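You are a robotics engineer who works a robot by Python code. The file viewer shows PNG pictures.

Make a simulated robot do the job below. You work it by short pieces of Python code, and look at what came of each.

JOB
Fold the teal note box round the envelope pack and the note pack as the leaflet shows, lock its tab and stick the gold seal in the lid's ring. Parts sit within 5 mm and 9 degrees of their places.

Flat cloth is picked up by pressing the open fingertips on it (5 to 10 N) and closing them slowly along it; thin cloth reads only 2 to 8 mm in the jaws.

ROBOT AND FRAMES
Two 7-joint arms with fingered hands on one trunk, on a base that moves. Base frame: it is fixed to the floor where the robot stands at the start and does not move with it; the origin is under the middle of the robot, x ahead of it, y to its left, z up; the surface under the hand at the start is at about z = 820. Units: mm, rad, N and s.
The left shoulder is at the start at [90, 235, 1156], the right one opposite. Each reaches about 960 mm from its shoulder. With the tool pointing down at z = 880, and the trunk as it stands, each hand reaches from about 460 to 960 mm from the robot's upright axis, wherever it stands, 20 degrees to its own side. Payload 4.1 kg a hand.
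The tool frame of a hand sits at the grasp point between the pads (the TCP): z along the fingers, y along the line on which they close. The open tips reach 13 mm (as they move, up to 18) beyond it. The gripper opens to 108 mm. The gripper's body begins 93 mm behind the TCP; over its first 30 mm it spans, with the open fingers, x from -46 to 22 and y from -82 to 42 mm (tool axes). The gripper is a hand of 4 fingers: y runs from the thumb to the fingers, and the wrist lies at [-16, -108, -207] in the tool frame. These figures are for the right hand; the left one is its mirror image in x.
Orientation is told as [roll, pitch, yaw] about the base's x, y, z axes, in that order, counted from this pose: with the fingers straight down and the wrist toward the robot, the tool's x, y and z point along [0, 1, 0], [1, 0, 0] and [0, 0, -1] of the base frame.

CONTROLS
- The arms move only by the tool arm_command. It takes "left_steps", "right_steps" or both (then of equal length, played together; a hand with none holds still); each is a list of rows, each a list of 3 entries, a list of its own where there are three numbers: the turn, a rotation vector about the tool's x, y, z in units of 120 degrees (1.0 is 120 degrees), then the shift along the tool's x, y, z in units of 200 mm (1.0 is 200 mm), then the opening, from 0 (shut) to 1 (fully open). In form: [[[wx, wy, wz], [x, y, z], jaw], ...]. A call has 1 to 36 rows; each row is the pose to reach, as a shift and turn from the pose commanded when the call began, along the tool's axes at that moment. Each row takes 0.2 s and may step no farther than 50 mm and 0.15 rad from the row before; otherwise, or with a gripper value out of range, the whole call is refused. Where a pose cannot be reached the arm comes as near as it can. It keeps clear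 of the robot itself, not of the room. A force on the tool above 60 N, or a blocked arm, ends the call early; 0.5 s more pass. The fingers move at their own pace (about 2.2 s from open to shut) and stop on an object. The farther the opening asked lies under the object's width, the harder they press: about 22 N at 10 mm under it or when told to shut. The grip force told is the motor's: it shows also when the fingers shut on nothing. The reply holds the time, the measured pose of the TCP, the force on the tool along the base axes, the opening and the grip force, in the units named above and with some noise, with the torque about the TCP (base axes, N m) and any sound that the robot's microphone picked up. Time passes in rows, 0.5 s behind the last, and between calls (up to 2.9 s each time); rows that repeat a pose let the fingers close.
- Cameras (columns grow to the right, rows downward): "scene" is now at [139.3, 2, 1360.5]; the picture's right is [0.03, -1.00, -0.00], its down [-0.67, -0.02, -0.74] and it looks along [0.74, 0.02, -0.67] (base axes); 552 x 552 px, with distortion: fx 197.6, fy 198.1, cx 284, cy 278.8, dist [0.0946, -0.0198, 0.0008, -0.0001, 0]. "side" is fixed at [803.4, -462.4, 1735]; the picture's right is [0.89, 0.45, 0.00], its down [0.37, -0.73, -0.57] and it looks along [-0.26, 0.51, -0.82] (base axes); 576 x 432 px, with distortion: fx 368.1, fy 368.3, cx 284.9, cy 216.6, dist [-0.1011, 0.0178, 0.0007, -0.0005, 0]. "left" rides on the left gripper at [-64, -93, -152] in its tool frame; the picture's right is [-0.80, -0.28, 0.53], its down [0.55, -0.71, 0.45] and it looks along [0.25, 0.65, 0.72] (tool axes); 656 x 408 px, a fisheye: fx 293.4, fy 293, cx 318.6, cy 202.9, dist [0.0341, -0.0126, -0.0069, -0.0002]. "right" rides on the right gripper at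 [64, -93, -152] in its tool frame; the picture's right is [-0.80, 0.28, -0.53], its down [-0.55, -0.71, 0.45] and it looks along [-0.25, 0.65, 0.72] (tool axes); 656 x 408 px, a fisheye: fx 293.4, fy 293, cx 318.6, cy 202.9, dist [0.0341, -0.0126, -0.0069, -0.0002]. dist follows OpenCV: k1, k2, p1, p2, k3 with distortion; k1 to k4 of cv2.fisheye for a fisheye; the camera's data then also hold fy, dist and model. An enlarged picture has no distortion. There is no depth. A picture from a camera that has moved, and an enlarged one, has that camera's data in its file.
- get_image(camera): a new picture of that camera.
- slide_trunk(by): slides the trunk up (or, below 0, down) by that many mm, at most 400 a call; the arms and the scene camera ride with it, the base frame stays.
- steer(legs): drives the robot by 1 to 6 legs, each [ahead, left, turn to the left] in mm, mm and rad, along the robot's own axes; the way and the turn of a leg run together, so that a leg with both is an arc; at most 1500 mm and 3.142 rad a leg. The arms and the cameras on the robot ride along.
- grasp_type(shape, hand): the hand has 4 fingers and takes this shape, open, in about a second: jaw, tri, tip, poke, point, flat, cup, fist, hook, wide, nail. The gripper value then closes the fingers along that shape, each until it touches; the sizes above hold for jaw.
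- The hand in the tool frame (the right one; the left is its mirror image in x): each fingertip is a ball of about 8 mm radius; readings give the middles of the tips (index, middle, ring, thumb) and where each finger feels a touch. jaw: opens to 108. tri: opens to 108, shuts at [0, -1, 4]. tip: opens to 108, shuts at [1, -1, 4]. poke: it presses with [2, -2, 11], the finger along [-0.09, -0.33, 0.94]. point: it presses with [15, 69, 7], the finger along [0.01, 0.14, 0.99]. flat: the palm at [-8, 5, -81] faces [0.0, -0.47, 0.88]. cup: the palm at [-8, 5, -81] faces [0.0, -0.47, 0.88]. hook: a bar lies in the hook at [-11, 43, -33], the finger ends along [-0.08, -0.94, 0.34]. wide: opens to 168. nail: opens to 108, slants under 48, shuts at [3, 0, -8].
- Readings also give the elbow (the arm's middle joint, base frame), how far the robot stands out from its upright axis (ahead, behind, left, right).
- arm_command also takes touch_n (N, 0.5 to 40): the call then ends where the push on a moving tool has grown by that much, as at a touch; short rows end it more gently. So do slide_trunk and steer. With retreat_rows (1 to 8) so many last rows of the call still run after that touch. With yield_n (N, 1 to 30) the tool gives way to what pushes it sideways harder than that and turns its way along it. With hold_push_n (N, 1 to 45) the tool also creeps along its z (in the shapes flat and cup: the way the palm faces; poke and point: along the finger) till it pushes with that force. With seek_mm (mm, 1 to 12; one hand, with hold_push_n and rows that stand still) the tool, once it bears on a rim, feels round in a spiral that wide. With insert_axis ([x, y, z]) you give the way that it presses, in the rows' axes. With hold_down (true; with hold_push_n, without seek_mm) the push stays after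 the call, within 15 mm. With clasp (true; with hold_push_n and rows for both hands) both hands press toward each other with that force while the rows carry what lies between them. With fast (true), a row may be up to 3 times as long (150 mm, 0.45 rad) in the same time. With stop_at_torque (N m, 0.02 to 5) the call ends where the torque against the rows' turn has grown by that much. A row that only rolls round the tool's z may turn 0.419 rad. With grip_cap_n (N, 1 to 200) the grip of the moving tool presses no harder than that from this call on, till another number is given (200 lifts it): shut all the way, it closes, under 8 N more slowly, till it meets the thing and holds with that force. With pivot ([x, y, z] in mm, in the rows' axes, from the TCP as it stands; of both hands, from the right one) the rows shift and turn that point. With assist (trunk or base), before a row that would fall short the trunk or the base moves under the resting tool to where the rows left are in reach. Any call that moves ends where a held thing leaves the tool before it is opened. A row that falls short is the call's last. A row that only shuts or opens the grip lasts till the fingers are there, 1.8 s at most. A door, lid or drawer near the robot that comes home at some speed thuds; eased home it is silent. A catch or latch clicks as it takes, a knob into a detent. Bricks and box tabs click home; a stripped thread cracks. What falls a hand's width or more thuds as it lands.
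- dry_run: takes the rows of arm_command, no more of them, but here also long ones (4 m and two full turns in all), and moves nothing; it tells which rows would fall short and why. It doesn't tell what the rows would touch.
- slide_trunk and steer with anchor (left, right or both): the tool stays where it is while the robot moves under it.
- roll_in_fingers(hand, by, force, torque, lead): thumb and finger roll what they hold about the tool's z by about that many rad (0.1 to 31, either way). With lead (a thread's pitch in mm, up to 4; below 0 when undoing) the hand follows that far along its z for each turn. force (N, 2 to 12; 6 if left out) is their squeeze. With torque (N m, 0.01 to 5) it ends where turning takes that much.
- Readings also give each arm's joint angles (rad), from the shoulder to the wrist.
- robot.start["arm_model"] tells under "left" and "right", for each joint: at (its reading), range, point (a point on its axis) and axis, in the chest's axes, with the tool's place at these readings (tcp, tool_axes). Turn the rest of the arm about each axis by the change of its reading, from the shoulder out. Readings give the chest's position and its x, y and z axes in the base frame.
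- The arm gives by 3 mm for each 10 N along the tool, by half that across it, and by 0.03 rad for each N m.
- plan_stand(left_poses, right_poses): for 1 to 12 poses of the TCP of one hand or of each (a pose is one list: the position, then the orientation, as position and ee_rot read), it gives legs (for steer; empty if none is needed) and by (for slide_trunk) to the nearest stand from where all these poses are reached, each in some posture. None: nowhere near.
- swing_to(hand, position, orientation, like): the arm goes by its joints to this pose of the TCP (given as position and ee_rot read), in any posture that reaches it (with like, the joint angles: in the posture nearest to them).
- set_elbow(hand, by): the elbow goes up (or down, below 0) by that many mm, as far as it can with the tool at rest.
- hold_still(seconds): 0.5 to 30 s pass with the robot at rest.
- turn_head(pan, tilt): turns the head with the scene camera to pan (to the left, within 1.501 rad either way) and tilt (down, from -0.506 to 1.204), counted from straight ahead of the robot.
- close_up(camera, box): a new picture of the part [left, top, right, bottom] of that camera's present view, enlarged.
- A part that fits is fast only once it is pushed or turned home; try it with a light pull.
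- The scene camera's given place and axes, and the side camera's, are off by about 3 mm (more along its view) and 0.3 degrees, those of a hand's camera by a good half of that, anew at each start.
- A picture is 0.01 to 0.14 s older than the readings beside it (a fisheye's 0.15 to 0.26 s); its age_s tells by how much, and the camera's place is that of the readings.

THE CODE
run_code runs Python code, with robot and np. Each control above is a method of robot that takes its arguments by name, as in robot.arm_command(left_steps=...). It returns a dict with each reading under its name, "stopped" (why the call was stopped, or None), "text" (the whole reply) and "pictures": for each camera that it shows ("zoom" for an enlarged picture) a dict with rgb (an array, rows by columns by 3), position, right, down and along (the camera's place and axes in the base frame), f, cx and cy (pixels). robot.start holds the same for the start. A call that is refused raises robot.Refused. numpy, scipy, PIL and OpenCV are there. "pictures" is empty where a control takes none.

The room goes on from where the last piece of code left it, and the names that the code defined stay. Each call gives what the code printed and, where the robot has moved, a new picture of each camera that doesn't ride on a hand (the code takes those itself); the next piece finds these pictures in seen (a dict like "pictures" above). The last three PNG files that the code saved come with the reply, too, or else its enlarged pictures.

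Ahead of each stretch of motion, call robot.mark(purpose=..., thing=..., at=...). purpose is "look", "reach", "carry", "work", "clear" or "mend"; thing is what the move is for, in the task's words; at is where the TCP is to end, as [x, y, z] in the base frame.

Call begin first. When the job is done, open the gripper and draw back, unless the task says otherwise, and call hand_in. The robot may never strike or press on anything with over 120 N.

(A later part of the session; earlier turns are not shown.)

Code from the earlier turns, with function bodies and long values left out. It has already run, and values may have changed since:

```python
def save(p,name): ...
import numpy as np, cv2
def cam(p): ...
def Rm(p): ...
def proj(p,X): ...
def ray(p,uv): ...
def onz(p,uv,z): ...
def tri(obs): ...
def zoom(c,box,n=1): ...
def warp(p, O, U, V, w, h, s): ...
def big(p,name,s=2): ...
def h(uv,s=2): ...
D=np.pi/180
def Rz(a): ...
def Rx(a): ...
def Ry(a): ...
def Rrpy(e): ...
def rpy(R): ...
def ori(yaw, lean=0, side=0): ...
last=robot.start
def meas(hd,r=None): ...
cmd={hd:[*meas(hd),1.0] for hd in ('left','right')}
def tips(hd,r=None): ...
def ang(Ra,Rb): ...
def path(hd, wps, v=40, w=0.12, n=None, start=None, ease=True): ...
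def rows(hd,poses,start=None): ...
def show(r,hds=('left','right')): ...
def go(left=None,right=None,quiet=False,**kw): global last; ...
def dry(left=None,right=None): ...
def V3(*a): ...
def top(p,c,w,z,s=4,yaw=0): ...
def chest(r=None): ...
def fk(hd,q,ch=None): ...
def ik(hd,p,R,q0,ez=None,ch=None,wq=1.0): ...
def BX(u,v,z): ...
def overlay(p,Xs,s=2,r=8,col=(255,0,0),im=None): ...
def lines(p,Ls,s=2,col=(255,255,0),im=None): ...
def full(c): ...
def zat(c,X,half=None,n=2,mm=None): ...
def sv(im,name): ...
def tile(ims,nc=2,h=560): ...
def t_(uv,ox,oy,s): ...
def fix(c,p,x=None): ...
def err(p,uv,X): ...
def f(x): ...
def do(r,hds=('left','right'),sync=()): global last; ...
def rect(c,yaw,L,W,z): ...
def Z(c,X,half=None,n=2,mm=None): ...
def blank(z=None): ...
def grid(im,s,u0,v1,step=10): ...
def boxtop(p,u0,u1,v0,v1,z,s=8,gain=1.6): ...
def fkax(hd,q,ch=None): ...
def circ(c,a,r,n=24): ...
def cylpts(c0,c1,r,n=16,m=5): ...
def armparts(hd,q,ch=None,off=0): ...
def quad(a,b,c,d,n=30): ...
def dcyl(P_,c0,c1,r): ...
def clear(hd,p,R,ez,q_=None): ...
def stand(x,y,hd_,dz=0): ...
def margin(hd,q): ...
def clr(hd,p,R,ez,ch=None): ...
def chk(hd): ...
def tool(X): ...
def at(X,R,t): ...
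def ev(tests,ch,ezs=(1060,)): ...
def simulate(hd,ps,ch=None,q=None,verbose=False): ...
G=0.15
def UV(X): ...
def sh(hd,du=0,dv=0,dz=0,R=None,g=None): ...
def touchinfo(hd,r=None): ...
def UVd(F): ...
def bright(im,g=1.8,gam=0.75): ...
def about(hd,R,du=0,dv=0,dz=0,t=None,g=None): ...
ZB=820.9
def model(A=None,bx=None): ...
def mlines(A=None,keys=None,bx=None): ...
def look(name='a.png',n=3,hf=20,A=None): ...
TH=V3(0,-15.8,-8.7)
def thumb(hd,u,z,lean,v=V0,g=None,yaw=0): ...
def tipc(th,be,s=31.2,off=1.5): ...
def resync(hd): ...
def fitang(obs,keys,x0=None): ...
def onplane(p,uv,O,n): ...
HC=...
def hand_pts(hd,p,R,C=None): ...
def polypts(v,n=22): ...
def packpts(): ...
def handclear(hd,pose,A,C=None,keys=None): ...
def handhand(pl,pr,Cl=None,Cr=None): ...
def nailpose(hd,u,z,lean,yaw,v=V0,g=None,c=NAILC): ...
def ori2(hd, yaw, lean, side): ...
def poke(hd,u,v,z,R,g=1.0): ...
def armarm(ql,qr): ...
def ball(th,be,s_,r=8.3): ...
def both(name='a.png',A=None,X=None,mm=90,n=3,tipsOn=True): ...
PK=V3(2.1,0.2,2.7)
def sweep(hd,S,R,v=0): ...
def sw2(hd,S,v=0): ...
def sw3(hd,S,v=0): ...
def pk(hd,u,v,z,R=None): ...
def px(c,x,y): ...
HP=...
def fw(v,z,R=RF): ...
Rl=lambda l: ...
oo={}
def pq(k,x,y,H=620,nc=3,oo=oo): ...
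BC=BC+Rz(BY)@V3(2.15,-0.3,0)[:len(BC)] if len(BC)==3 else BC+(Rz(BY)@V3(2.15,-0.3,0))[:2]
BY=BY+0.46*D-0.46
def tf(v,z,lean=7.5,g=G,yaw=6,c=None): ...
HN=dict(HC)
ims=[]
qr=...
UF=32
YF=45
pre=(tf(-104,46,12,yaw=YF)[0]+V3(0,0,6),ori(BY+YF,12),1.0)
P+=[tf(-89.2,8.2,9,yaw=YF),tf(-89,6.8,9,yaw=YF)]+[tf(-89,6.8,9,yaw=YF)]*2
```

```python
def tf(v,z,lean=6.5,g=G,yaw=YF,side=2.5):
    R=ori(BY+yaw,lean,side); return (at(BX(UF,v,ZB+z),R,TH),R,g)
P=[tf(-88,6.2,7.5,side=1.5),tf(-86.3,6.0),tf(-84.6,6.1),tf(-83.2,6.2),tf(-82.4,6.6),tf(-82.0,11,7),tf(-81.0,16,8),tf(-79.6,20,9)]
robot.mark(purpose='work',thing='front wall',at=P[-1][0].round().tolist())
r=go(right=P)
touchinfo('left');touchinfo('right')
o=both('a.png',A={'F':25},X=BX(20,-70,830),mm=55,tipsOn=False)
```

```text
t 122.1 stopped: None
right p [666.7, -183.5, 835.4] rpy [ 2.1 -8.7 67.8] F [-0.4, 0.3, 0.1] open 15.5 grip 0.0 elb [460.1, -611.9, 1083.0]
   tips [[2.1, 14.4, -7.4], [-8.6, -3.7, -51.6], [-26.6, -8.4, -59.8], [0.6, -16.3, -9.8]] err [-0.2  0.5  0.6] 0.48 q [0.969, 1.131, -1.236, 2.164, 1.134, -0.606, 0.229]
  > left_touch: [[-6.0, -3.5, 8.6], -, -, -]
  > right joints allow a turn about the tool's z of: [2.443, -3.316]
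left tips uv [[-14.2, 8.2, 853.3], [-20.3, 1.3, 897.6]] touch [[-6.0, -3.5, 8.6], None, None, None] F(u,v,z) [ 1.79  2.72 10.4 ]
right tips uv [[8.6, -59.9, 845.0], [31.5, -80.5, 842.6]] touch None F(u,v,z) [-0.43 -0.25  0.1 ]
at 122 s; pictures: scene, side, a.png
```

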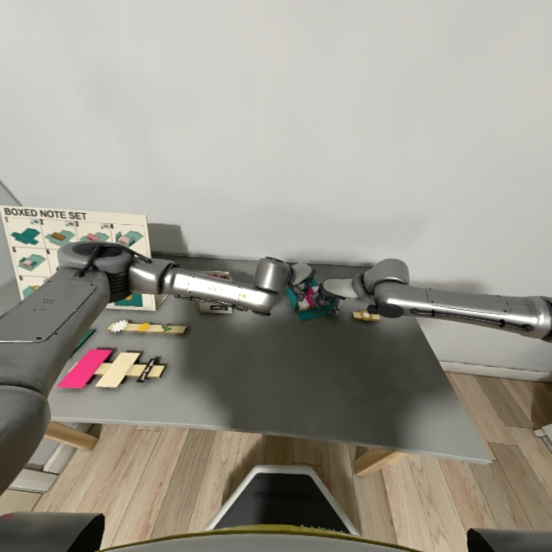

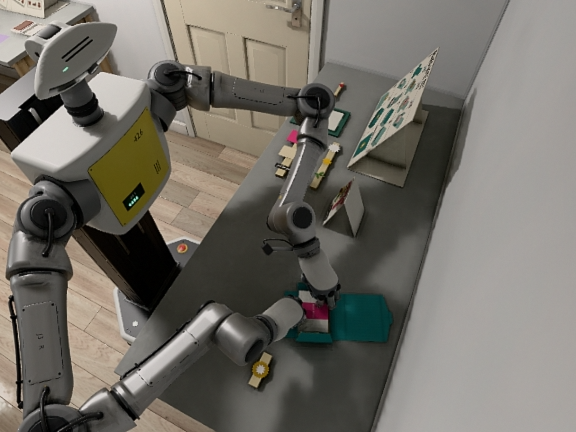

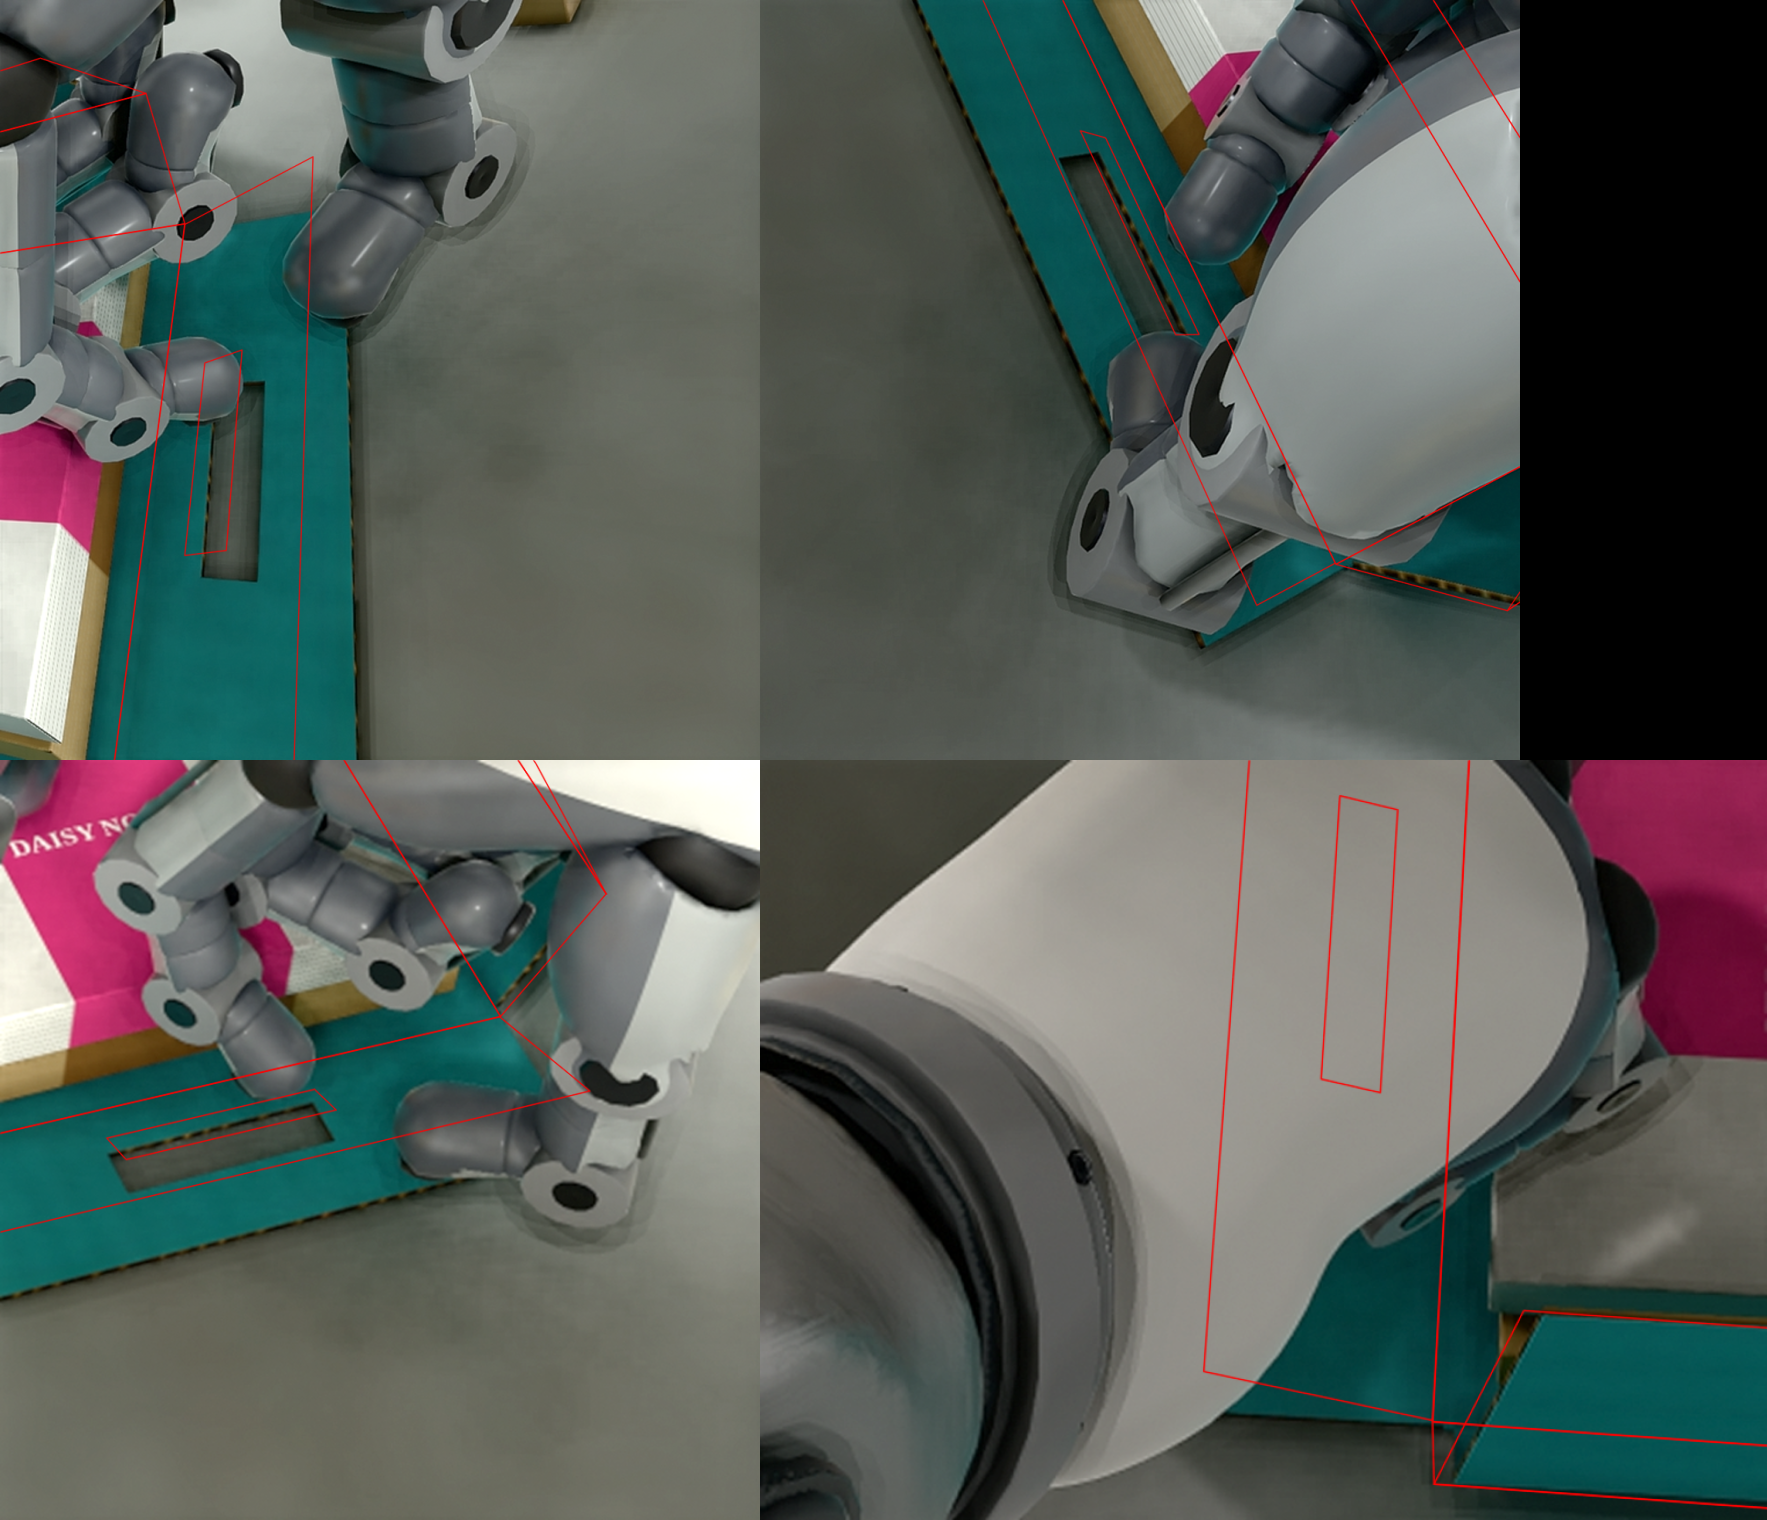

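```python
print(last['left_fingertips'],last['left_position'])
def packlines(n=(0,0,0),e=(0,0,0)):
    out=[]
    for (du,dv,a),(hu,hv),z in ((n,(52.6,37),847.3),(e,(55.6,38.8),833.2)):
        c,s=np.cos(a*D),np.sin(a*D)
        out.append([BX(du+c*u-s*v,dv+s*u+c*v,z) for u,v in ((-hu,-hv),(hu,-hv),(hu,hv),(-hu,hv),(-hu,-hv))])
    return out
def view(name='a.png',A=None,X=None,mm=110,cams=('left','right','scene','side'),H=760,packs=None,nc=2):
    global oo
    X=BX(0,0,835) if X is None else X; oo={}; ims=[]
    for i,c in enumerate(cams):
        Xi=X[i] if isinstance(X,list) else X; m=mm[i] if isinstance(mm,list) else mm
        z=Z(c,Xi,n=3,mm=m*(1.32 if c=='side' else 1)); z['rgb']=bright(z['rgb'],1.3,0.85); oo['abcdefgh'[i]]=z
        im=lines(z,mlines(A),1.5,(255,0,0))
        if packs is not None: im=lines(z,packlines(*packs),1.5,(0,0,255),im=im)
        h_,w_=im.shape[:2]
        im=im[:,(w_-h_)//2:][:,:h_] if w_>=h_ else np.pad(im,((0,0),((h_-w_)//2,h_-w_-(h_-w_)//2),(0,0)))
        ims.append(im)
    sv(tile(ims,nc,H),name); VIEW.update(H=H,nc=nc)
VIEW={}
def pq(k,x,y):
    H,nc=VIEW['H'],VIEW['nc']; i=list(oo).index(k); z=oo[k]; h_,w_=z['rgb'].shape[:2]; s=H/h_
    return (z,[(x-(i%nc)*H+.5)/s-.5+(w_-h_)/2,(y-(i//nc)*H+.5)/s-.5])
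view(A={'F':0},X=[BX(0,-20,835),BX(-30,-30,835),BX(0,-20,835),BX(0,55,835)],mm=[95,80,95,150],packs=(),H=900)
```

```text
[[-4.5, -6.4, 1.3], [9.7, -4.8, -51.2], [26.5, -8.2, -60.3], [-6.5, -4.2, -43.8]] [731.3, -122.7, 856.2]
at 122 s; pictures: a.png
```

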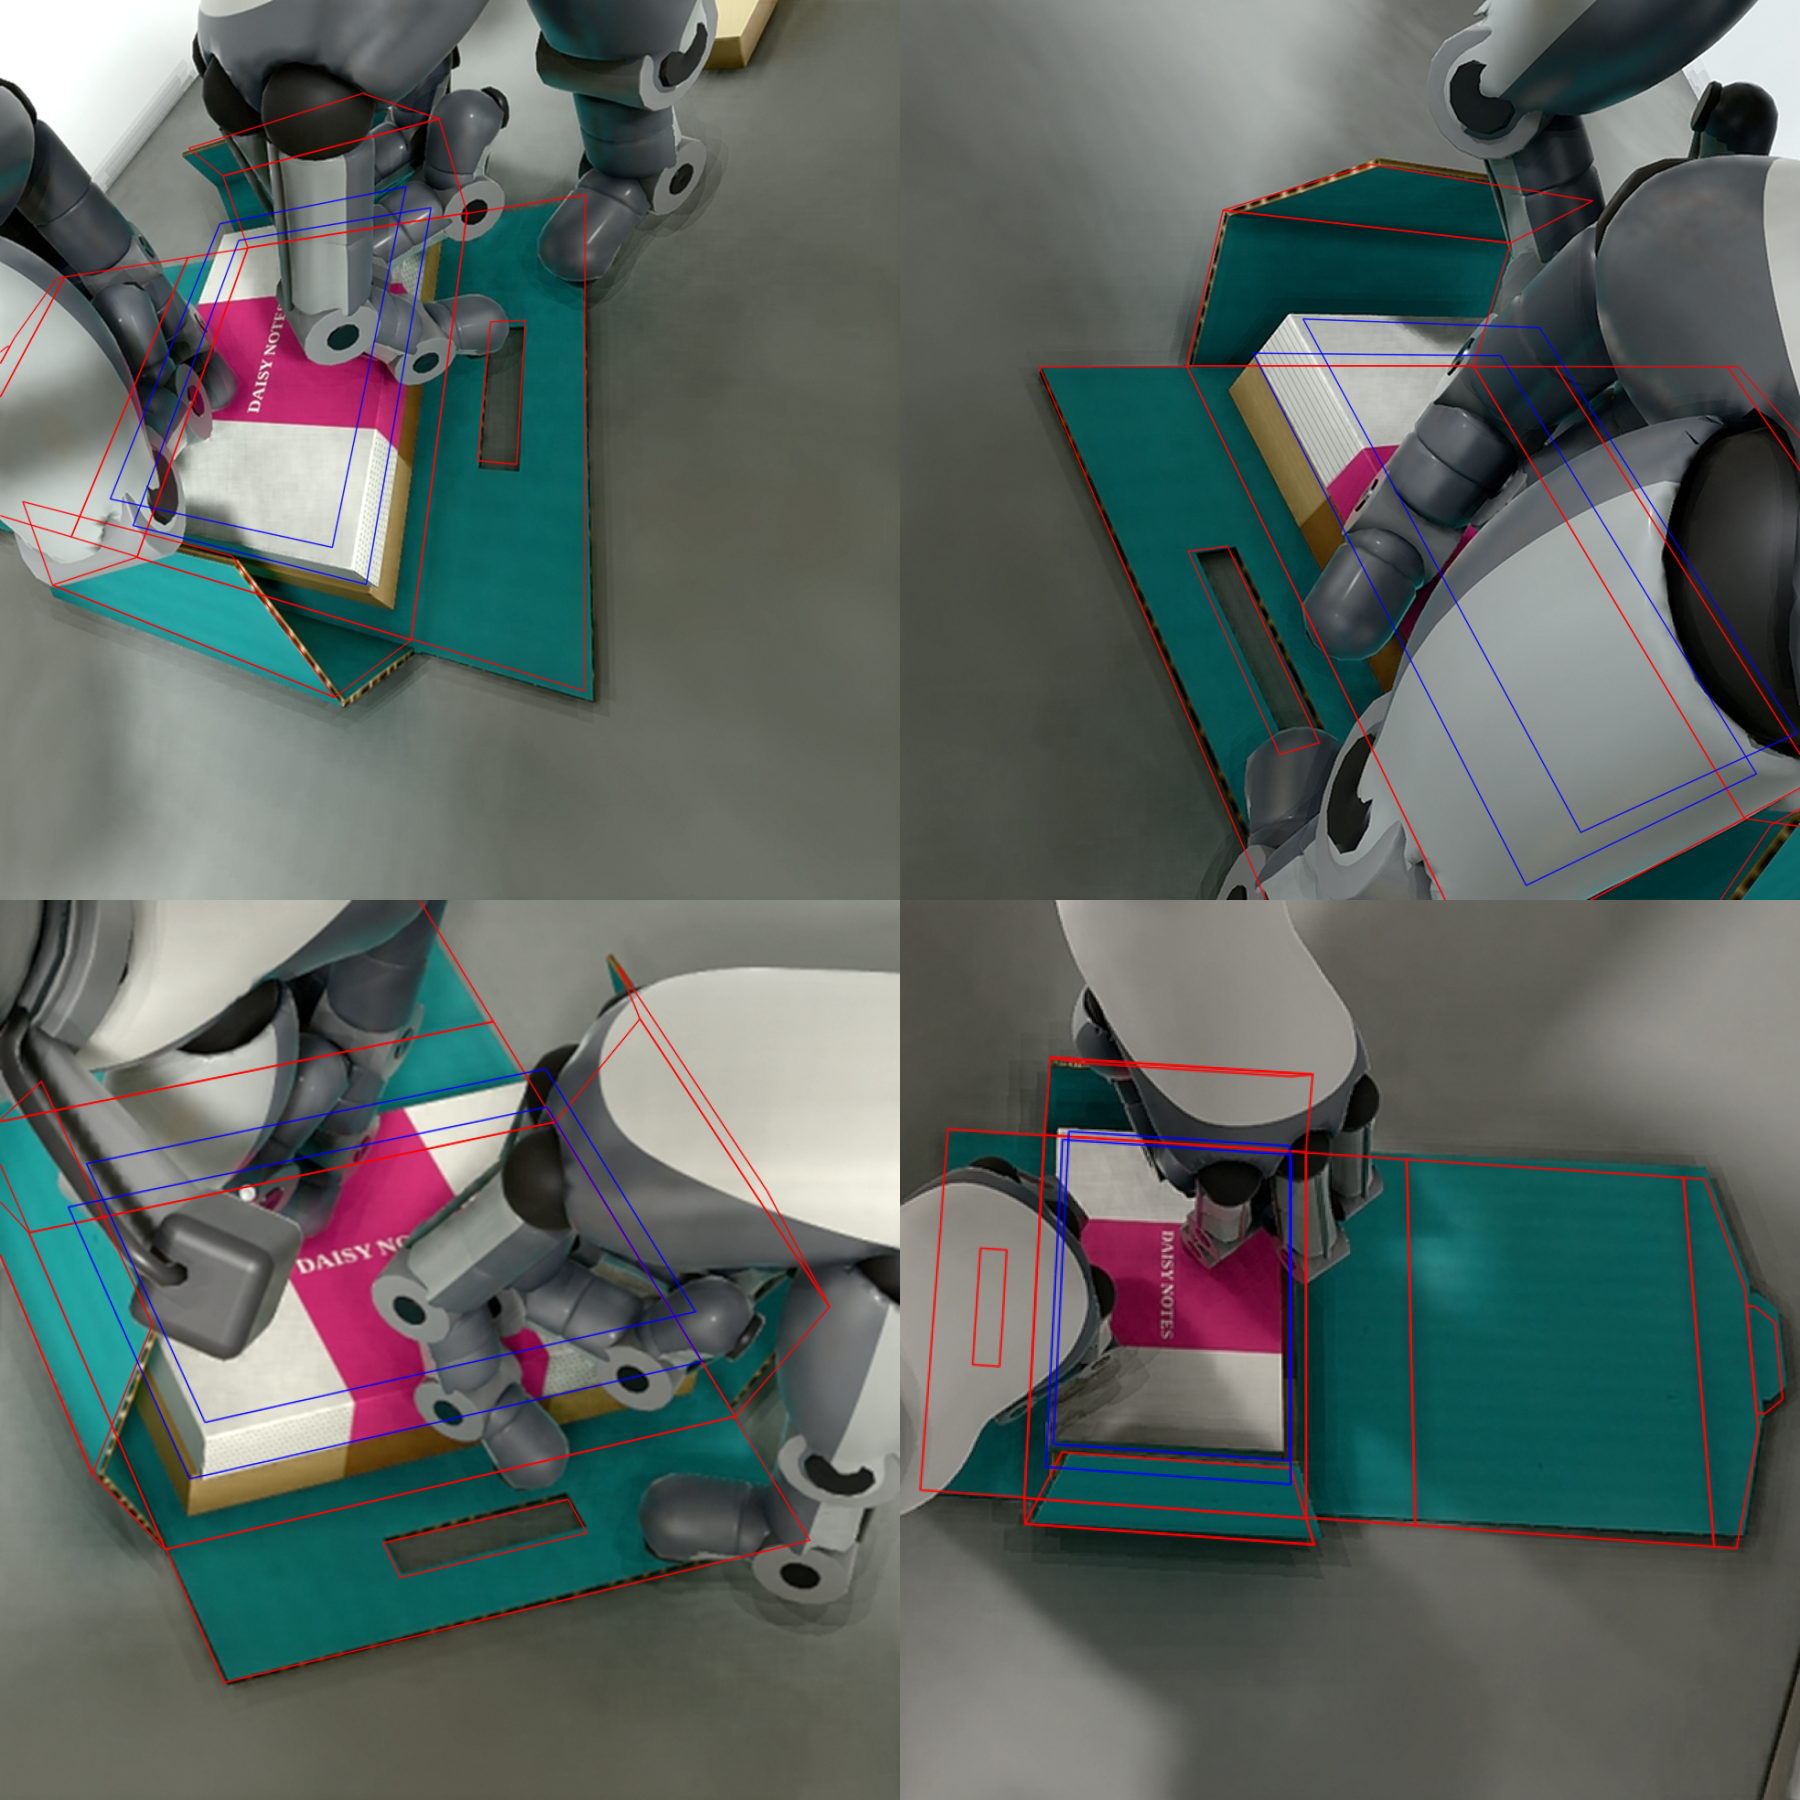

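```python
Pc={}
Pc['FL']=tri([pq('a',594,700),pq('b',1043,369),pq('c',226,1682),pq('d',947,1132)])
Pc['lipR']=onz(*pq('d',1745,1534),ZB+2)[0]; Pc['lipL']=onz(*pq('d',1708,1168),ZB+2)[0]
print(UV(Pc['FL'][0]),Pc['FL'][1],UV(Pc['lipR']),UV(Pc['lipL']))
print('FR',UV(onz(*pq('b',1208,649),ZB)) )
for n,obs in (('nFL',[pq('a',353,571),pq('b',1291,314),pq('c',205,1439),pq('d',1058,1129)]),):
    X,res=tri(obs); print(n,UV(X),res)
print('note BR',UV(onz(*pq('d',1283,1451),847.3)),'FR',UV(onz(*pq('d',1048,1443),847.3)))
print('env FL bottom',UV(tri([pq('a',392,609),pq('b',1229,390),pq('c',188,1516)])[0]))
ims=[]
p,R=cmd['left'][:2]; nom=p+R@(PK*V3(-1,1,1))+V3(0,0,5)
for c in ('left','scene','side'):
    z=Z(c,nom+V3(0,0,10),n=3,mm=40); z['rgb']=bright(z['rgb'],1.4,0.8)
    im=overlay(z,[nom],1.5,7,(0,255,0)); im=overlay(z,tips('left')[:1],1.5,7,(255,255,0),im=im); ims.append(im)
sv(tile(ims,3,600),'a.png')
```

```text
[[-61.7 -78.6 820.4]] [1.8 1.  0.5 0.7] [[ 58.2 183.8 822.9]] [[-65.  182.3 822.9]]
FR [[ -0.8 -69.1 820.9]]
nFL [[-54.2 -40.5 846.1]] [2.3 1.7 0.6 0.7]
note BR [[ 50.   35.2 847.3]] FR [[ 52.7 -38.5 847.3]]
env FL bottom [[-55.8 -38.8 821.2]]
at 122 s; pictures: a.png
```

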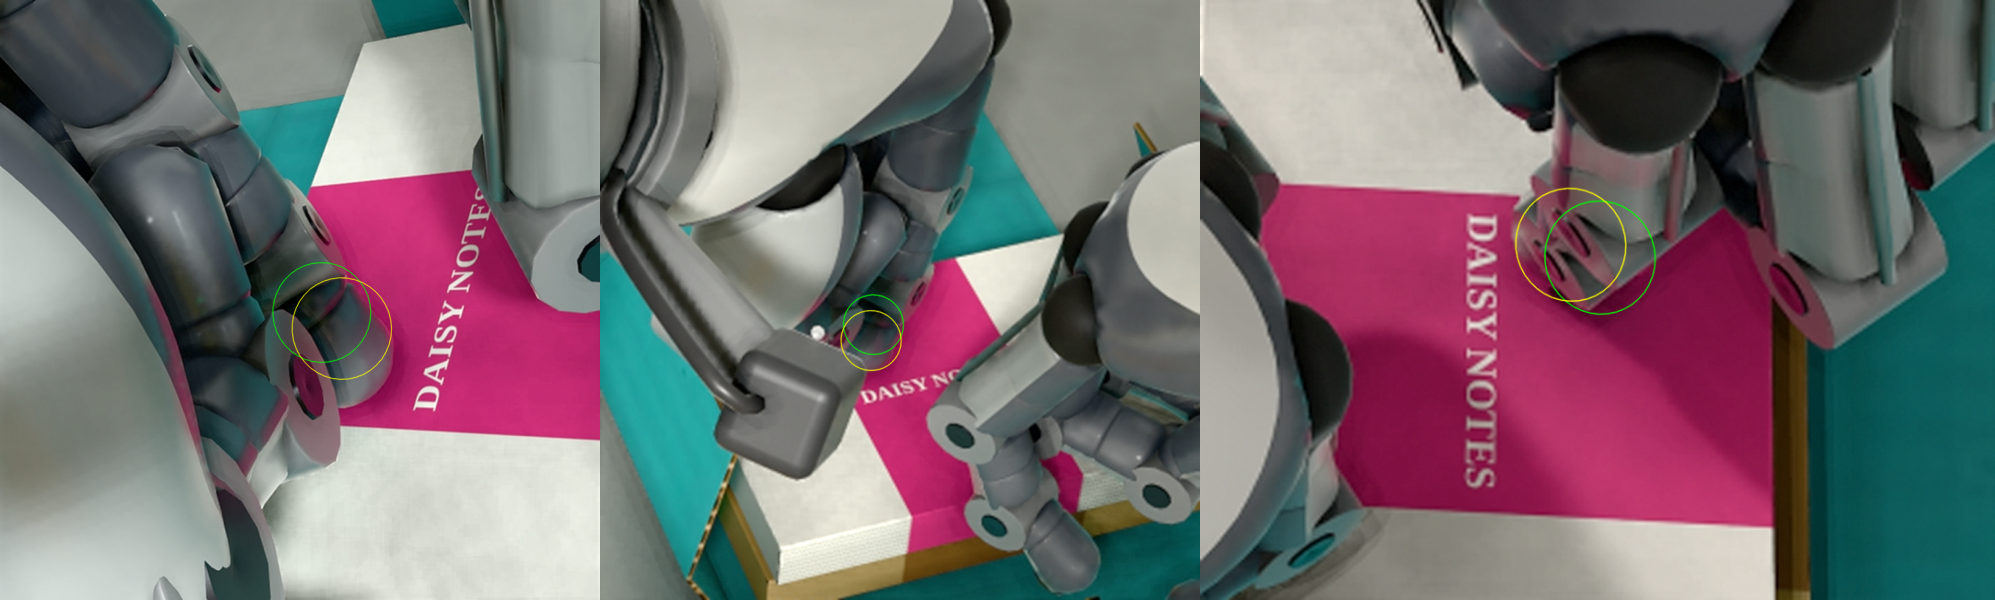

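```python
def shiftbox(du,dv,da):
    global BC,BY
    BC=BC+Rz(BY)@V3(dv,-du,0); BY=BY+da; print(BC.round(2),round(BY,2))
shiftbox(-0.6,0.9,0.75)
def ts(hd,u,v,z,lean=9,g=G,yaw=90,side=0):
    sg=1 if hd=='right' else -1; R=ori(BY+sg*yaw,lean,sg*side)
    return (at(BX(sg*u,v,ZB+z),R,TH),R,g)
VS=-71.5
for u,z,th in ((72,6,0),(66,6,0),(66,16,20)):
    a,b=ts('left',u,VS,z),ts('right',u,VS,z)
    print(handclear('left',a,{'F':th},HN,keys=('L','Lf')),'|',handclear('right',b,{'F':th},HN,keys=('R','Rf')),round(handhand(a,b,HN,HN),1))
p,R,g=cmd['left']
preL=(BX(-100,-76,ZB+58),ori(BY-86,11),1.0)
PL=[sh('left',-1.5,0,3),sh('left',-3,0,8)]
PL+=path('left',[sh('left',-6,-8,36),(BX(-45,-48,ZB+80),ori(BY-68,13),1.0),preL],start=PL[-1],v=22,n=10)
PR=path('right',[(BX(48,-78,ZB+26),ori(BY+62,9),G),ts('right',78,VS,20)],n=12)
for i in range(0,12,2): print(i,handclear('left',PL[i],{},HP),'||',handclear('right',PR[i],{},HN),round(handhand(PL[i],PR[i],HP,HN)))
ql=simulate('left',PL+[ts('left',72,VS,6)]); qr=simulate('right',PR+[ts('right',72,VS,6)]); print(armarm(ql,qr))
dry(PL,PR)
```

```text
[ 722.43 -138.63  820.86] 23.53
rDIP 4.1 | pack rDIP 6.6 | low 2.1 | rDIP 4.1 | pack rDIP 6.6 | low 2.1 14.0
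rDIP 9.4 | pack rDIP 5.5 | low 2.1 | rDIP 9.4 | pack rDIP 5.5 | low 2.1 2.0
rDIP 6.3 | pack rDIP 15.1 | low 12.1 | rDIP 6.3 | pack rDIP 15.1 | low 12.1 2.0
0 t2 4.9 | pack idx -2.0 | low 25.6 || rDIP 15.6 | pack iDIP 8.5 | low 17.3 31
2 t2 13.3 | pack idx 8.7 | low 36.4 || rDIP 11.8 | pack iDIP 19.9 | low 24.5 46
4 tIP 31.0 | pack idx 34.3 | low 62.0 || rDIP 12.8 | pack idx 28.0 | low 28.2 52
6 idx 26.6 | pack idx 43.2 | low 70.8 || rDIP 9.7 | pack idx 29.3 | low 27.3 43
8 idx 28.6 | pack idx 48.4 | low 67.4 || rDIP 4.5 | pack mPIP 28.6 | low 23.5 60
10 idx 39.0 | pack idx 58.5 | low 52.3 || rDIP -1.2 | pack rDIP 22.5 | low 17.2 82
left 13 rows; min card,leaf,low,wall,margin,-err [102.71 183.16  65.19 194.36   0.29  -0.  ] end [103. 190.  65. 261.] [ 1.4   0.77 -1.79  2.03  0.57 -0.4   0.93] [ 498.  319. 1135.]
right 13 rows; min card,leaf,low,wall,margin,-err [306.94 553.58  65.32 123.8    0.37  -0.01] end [327. 573.  65. 126.] [ 1.03  0.98 -1.06  1.71  2.09 -1.14 -1.18] [ 501. -567. 1071.]
(101, 'palm', 'palm')
every row is in reach
left fingertips at the last pose, as now bent (base frame): [[607.0, -74.0, 876.0], [616.0, -60.0, 927.0], [628.0, -48.0, 935.0], [602.0, -69.0, 920.0]]
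right fingertips at the last pose, as now bent (base frame): [[673.0, -211.0, 844.0], [694.0, -229.0, 885.0], [713.0, -227.0, 893.0], [687.0, -238.0, 841.0]]
at 122 s; pictures: scene, side
```

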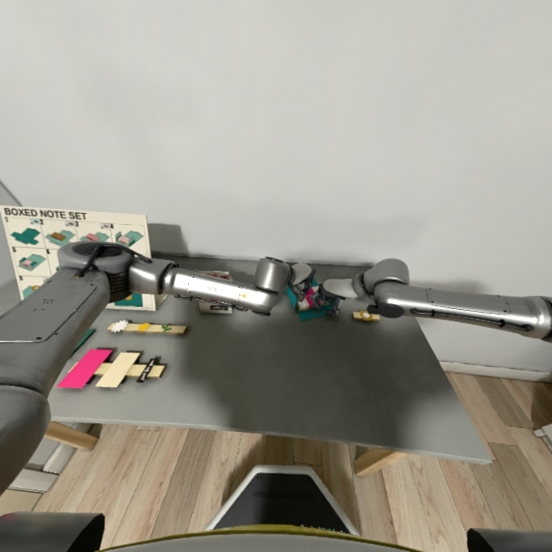

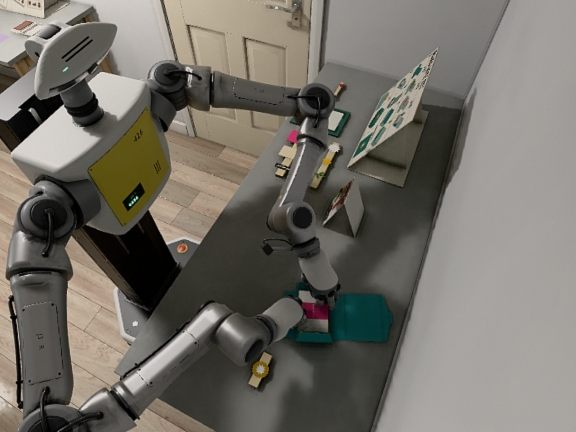

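```python
p,R=cmd['right'][:2]
for n,a,b in (('iPIP',(342,338),(408,1310)),('iDIP',(428,362),(448,1412)),('mDIP',(474,211),(634,1379)),('tIP',(681,180),(800,1575))):
    X,res=tri([pq('a',*a),pq('c',*b)]); print(n,((X-p)@R).round(1),res)
ims=[]
for c,X in (('scene',tips('right')[3]),('scene',tips('right')[0]),('right',tips('right')[0])):
    z=Z(c,X,n=4,mm=24); z['rgb']=bright(z['rgb'],1.6,0.7); ims.append(z['rgb'])
sv(tile(ims,3,600),'a.png')
```

```text
iPIP [ 10.   47.7 -32.3] [1.2 1.2]
iDIP [ 13.   33.4 -14.8] [1.4 1.4]
mDIP [ -2.8   4.6 -30.4] [1.1 1.1]
tIP [  8.2 -38.5 -14.4] [1.4 1.4]
at 122 s; pictures: a.png
```

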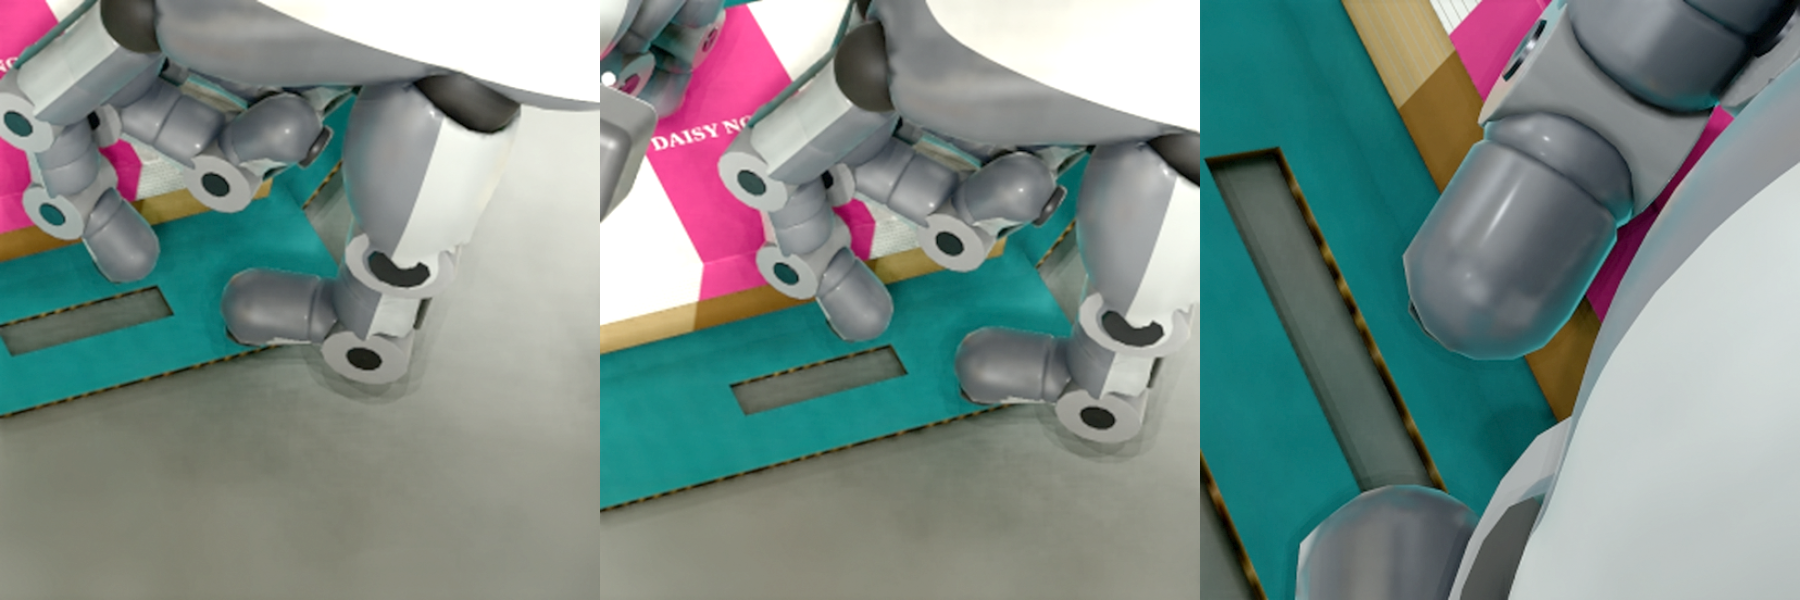

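```python
HN.update({'iPIP':((3,47.5,-33),9),'iDIP':((5,33,-15),8),'tIP':((0,-38.5,-14.4),8.5),'mDIP':((-10,4.6,-30.4),8.5)})
HP.update({'mDIP':((-10,4.6,-30.4),8.5)})
def ps(hd,u,v,z,lean=21,yaw=90,side=0):
    sg=1 if hd=='right' else -1; R=ori(BY+sg*yaw,lean,sg*side)
    return poke(hd,sg*u,v,z,R)
for yaw,side in ((80,-4),(90,-4),(100,-4),(90,-10)):
    print(yaw,side,[ (handclear('left',ps('left',u,v,z,21,yaw,side),{'F':th},HP,keys=('L','Lf')),round(handhand(ps('left',u,v,z,21,yaw,side),ts('right',u-2,v,z+1,7),HP,HN))) for u,v,z,th in ((73,-72,5,0),(66,-72,5,0),(66,-64,24,45))])
print([handclear('right',ts('right',u,v,z,7),{'F':th},HN,keys=('R','Rf')) for u,v,z,th in ((72,-80,22,0),(71,-72,6,0),(64,-72,6,0),(64,-68,19,25),(64,-64,25,45))])
print(UVd(ori(BY-90,21,4)[:,0]),UVd(ori(BY-90,21,4)[:,2]))
```

```text
80 -4 [('rPIP -0.5 | pack mPIP 25.0 | low -1.0', 54), ('rPIP -2.4 | pack mPIP 24.6 | low -1.0', 41), ('mDIP 13.4 | pack idx 22.2 | low 18.0', 41)]
90 -4 [('rPIP -1.7 | pack mPIP 26.5 | low -1.0', 51), ('rPIP 0.6 | pack rPIP 24.9 | low -1.0', 38), ('rDIP 11.6 | pack idx 22.2 | low 18.0', 38)]
100 -4 [('rPIP 1.0 | pack rPIP 25.5 | low -1.0', 49), ('rDIP -1.0 | pack rDIP 23.7 | low -1.0', 36), ('rDIP 7.9 | pack idx 22.2 | low 18.0', 36)]
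90 -10 [('rPIP 4.2 | pack mPIP 30.0 | low -1.0', 51), ('rPIP 5.2 | pack idx 28.0 | low -1.0', 38), ('idx 13.9 | pack idx 22.2 | low 18.0', 38)]
['rDIP 8.7 | pack rDIP 23.5 | low 17.0', 'rDIP 6.3 | pack rDIP 5.7 | low 1.0', 'rDIP 12.6 | pack rDIP 5.3 | low 1.0', 'rDIP 7.0 | pack rDIP 17.0 | low 14.0', 'rDIP 6.3 | pack mDIP 19.8 | low 20.0']
[-0.02  1.    0.07] [ 0.36  0.07 -0.93]
at 122 s; pictures: none, as the robot has not moved
```

```python
pL=lambda u,v,z: ps('left',u,v,z,21,86,-12)
tR=lambda u,v,z,l=6.5: ts('right',u,v,z,l)
PL=[sh('left',-1.5,0,3),sh('left',-3,0,8)]
PL+=path('left',[ps('left',20,4,56,15,60,-2),ps('left',48,-42,58,18,76,-8),pL(72,-70,26),pL(73,-70,9)],start=PL[-1],v=22,n=12)
PR=path('right',[ts('right',52,-86,23,9,yaw=64),ts('right',70,-80,20,8,yaw=86),tR(71.5,-72,9.5,7)],n=14)
PL+=[pL(72.5,-70,6.8),pL(72,-70,5.6)]; PR+=[tR(71,-72,7.2),tR(70.5,-72,5.8)]
for i in range(0,16,2): print(i,handclear('left',PL[i],{},HP,keys=('L','Lf')),'||',handclear('right',PR[i],{},HN,keys=('R','Rf')),round(handhand(PL[i],PR[i],HP,HN)))
ql=simulate('left',PL); qr=simulate('right',PR); print(armarm(ql,qr))
ok=min(handhand(a,b,HP,HN) for a,b in zip(PL,PR))>10
if ok:
    robot.mark(purpose='mend',thing='front wall',at=PR[-1][0].round().tolist())
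    r=go(left=PL+PL[-1:]*2,right=PR+PR[-1:]*2)
    touchinfo('left');touchinfo('right')
    view(A={'F':0},X=[BX(0,-55,835),BX(0,-55,835),BX(0,-40,835),BX(0,-20,835)],mm=[90,90,95,100],packs=(),H=900)
```

```text
0 t2 4.9 | pack idx -2.0 | low 25.6 || rDIP 16.6 | pack iDIP 8.3 | low 15.1 26
2 t2 10.9 | pack idx 6.5 | low 34.2 || rDIP 15.2 | pack iDIP 14.6 | low 16.4 35
4 tIP 19.0 | pack idx 22.7 | low 50.4 || rDIP 14.0 | pack mPIP 20.6 | low 17.6 44
6 tIP 14.7 | pack idx 24.1 | low 51.8 || rDIP 13.2 | pack mPIP 23.9 | low 17.9 37
8 idx 11.0 | pack idx 24.7 | low 49.8 || rDIP 11.4 | pack rDIP 25.5 | low 17.5 43
10 idx 18.6 | pack idx 29.2 | low 28.1 || rDIP 8.5 | pack rDIP 23.0 | low 16.0 53
12 rPIP 9.7 | pack idx 28.2 | low 6.3 || rDIP 4.6 | pack rDIP 11.7 | low 6.9 53
14 rPIP 5.6 | pack idx 28.4 | low 0.8 || rDIP 6.2 | pack rDIP 6.6 | low 1.9 51
left 16 rows; min card,leaf,low,wall,margin,-err [108.56 173.54  58.   194.36   0.34  -0.  ] end [127. 174.  58. 297.] [ 1.1   0.84 -1.62  2.12 -0.03 -0.6   1.14] [ 450.  366. 1050.]
right 16 rows; min card,leaf,low,wall,margin,-err [305.58 552.2   65.37 129.22   0.37  -0.01] end [321. 567.  65. 130.] [ 1.05  0.98 -1.1   1.73  2.06 -1.12 -1.14] [ 504. -565. 1079.]
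(139, 'palm', 'palm')
t 126.2 stopped: None
left p [630.2, -98.9, 829.5] rpy [ 12.3 -20.8 -62.7] F [1.5, -0.9, 4.5] open 0.0 grip 0.1 elb [449.1, 366.4, 1054.0]
   tips [[-1.7, 0.5, 3.4], [9.7, -4.8, -51.2], [26.5, -8.2, -60.3], [-6.5, -4.2, -43.8]] err [-0.  -0.2  0.2] 0.39 q [1.105, 0.841, -1.625, 2.131, -0.038, -0.604, 1.138]
right p [680.7, -215.1, 821.0] rpy [ -0.1  -5.9 113.3] F [-0.4, -2.0, 4.4] open 17.5 grip 0.0 elb [504.2, -566.0, 1090.3]
   tips [[2.1, 16.3, -8.0], [-8.6, -3.7, -51.6], [-26.6, -8.4, -59.8], [0.6, -16.3, -9.8]] err [2.8 1.6 1.2] 0.64 q [1.089, 0.998, -1.141, 1.751, 2.072, -1.089, -1.14]
  > left_mean force: [-0.26, 0.83, 4.55]
  > left_touch: [[-5.0, 4.6, 12.3], -, -, -]
  > right_mean force: [-0.22, -0.92, 3.94]
  > right_touch: [-, -, -, [4.6, -12.8, 1.0]]
  > left joints allow a turn about the tool's z of: [3.142, -1.92]
  > right joints allow a turn about the tool's z of: [3.316, -2.443]
left tips uv [[-71.4, -69.5, 826.2], [-90.8, -85.6, 866.7]] touch [[-5.0, 4.6, 12.3], None, None, None] F(u,v,z) [-0.86  0.09  4.55]
right tips uv [[38.0, -70.8, 830.6], [70.7, -69.5, 829.1]] touch [None, None, None, [4.6, -12.8, 1.0]] F(u,v,z) [ 0.76 -0.57  3.94]
at 126 s; pictures: scene, side, a.png
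```

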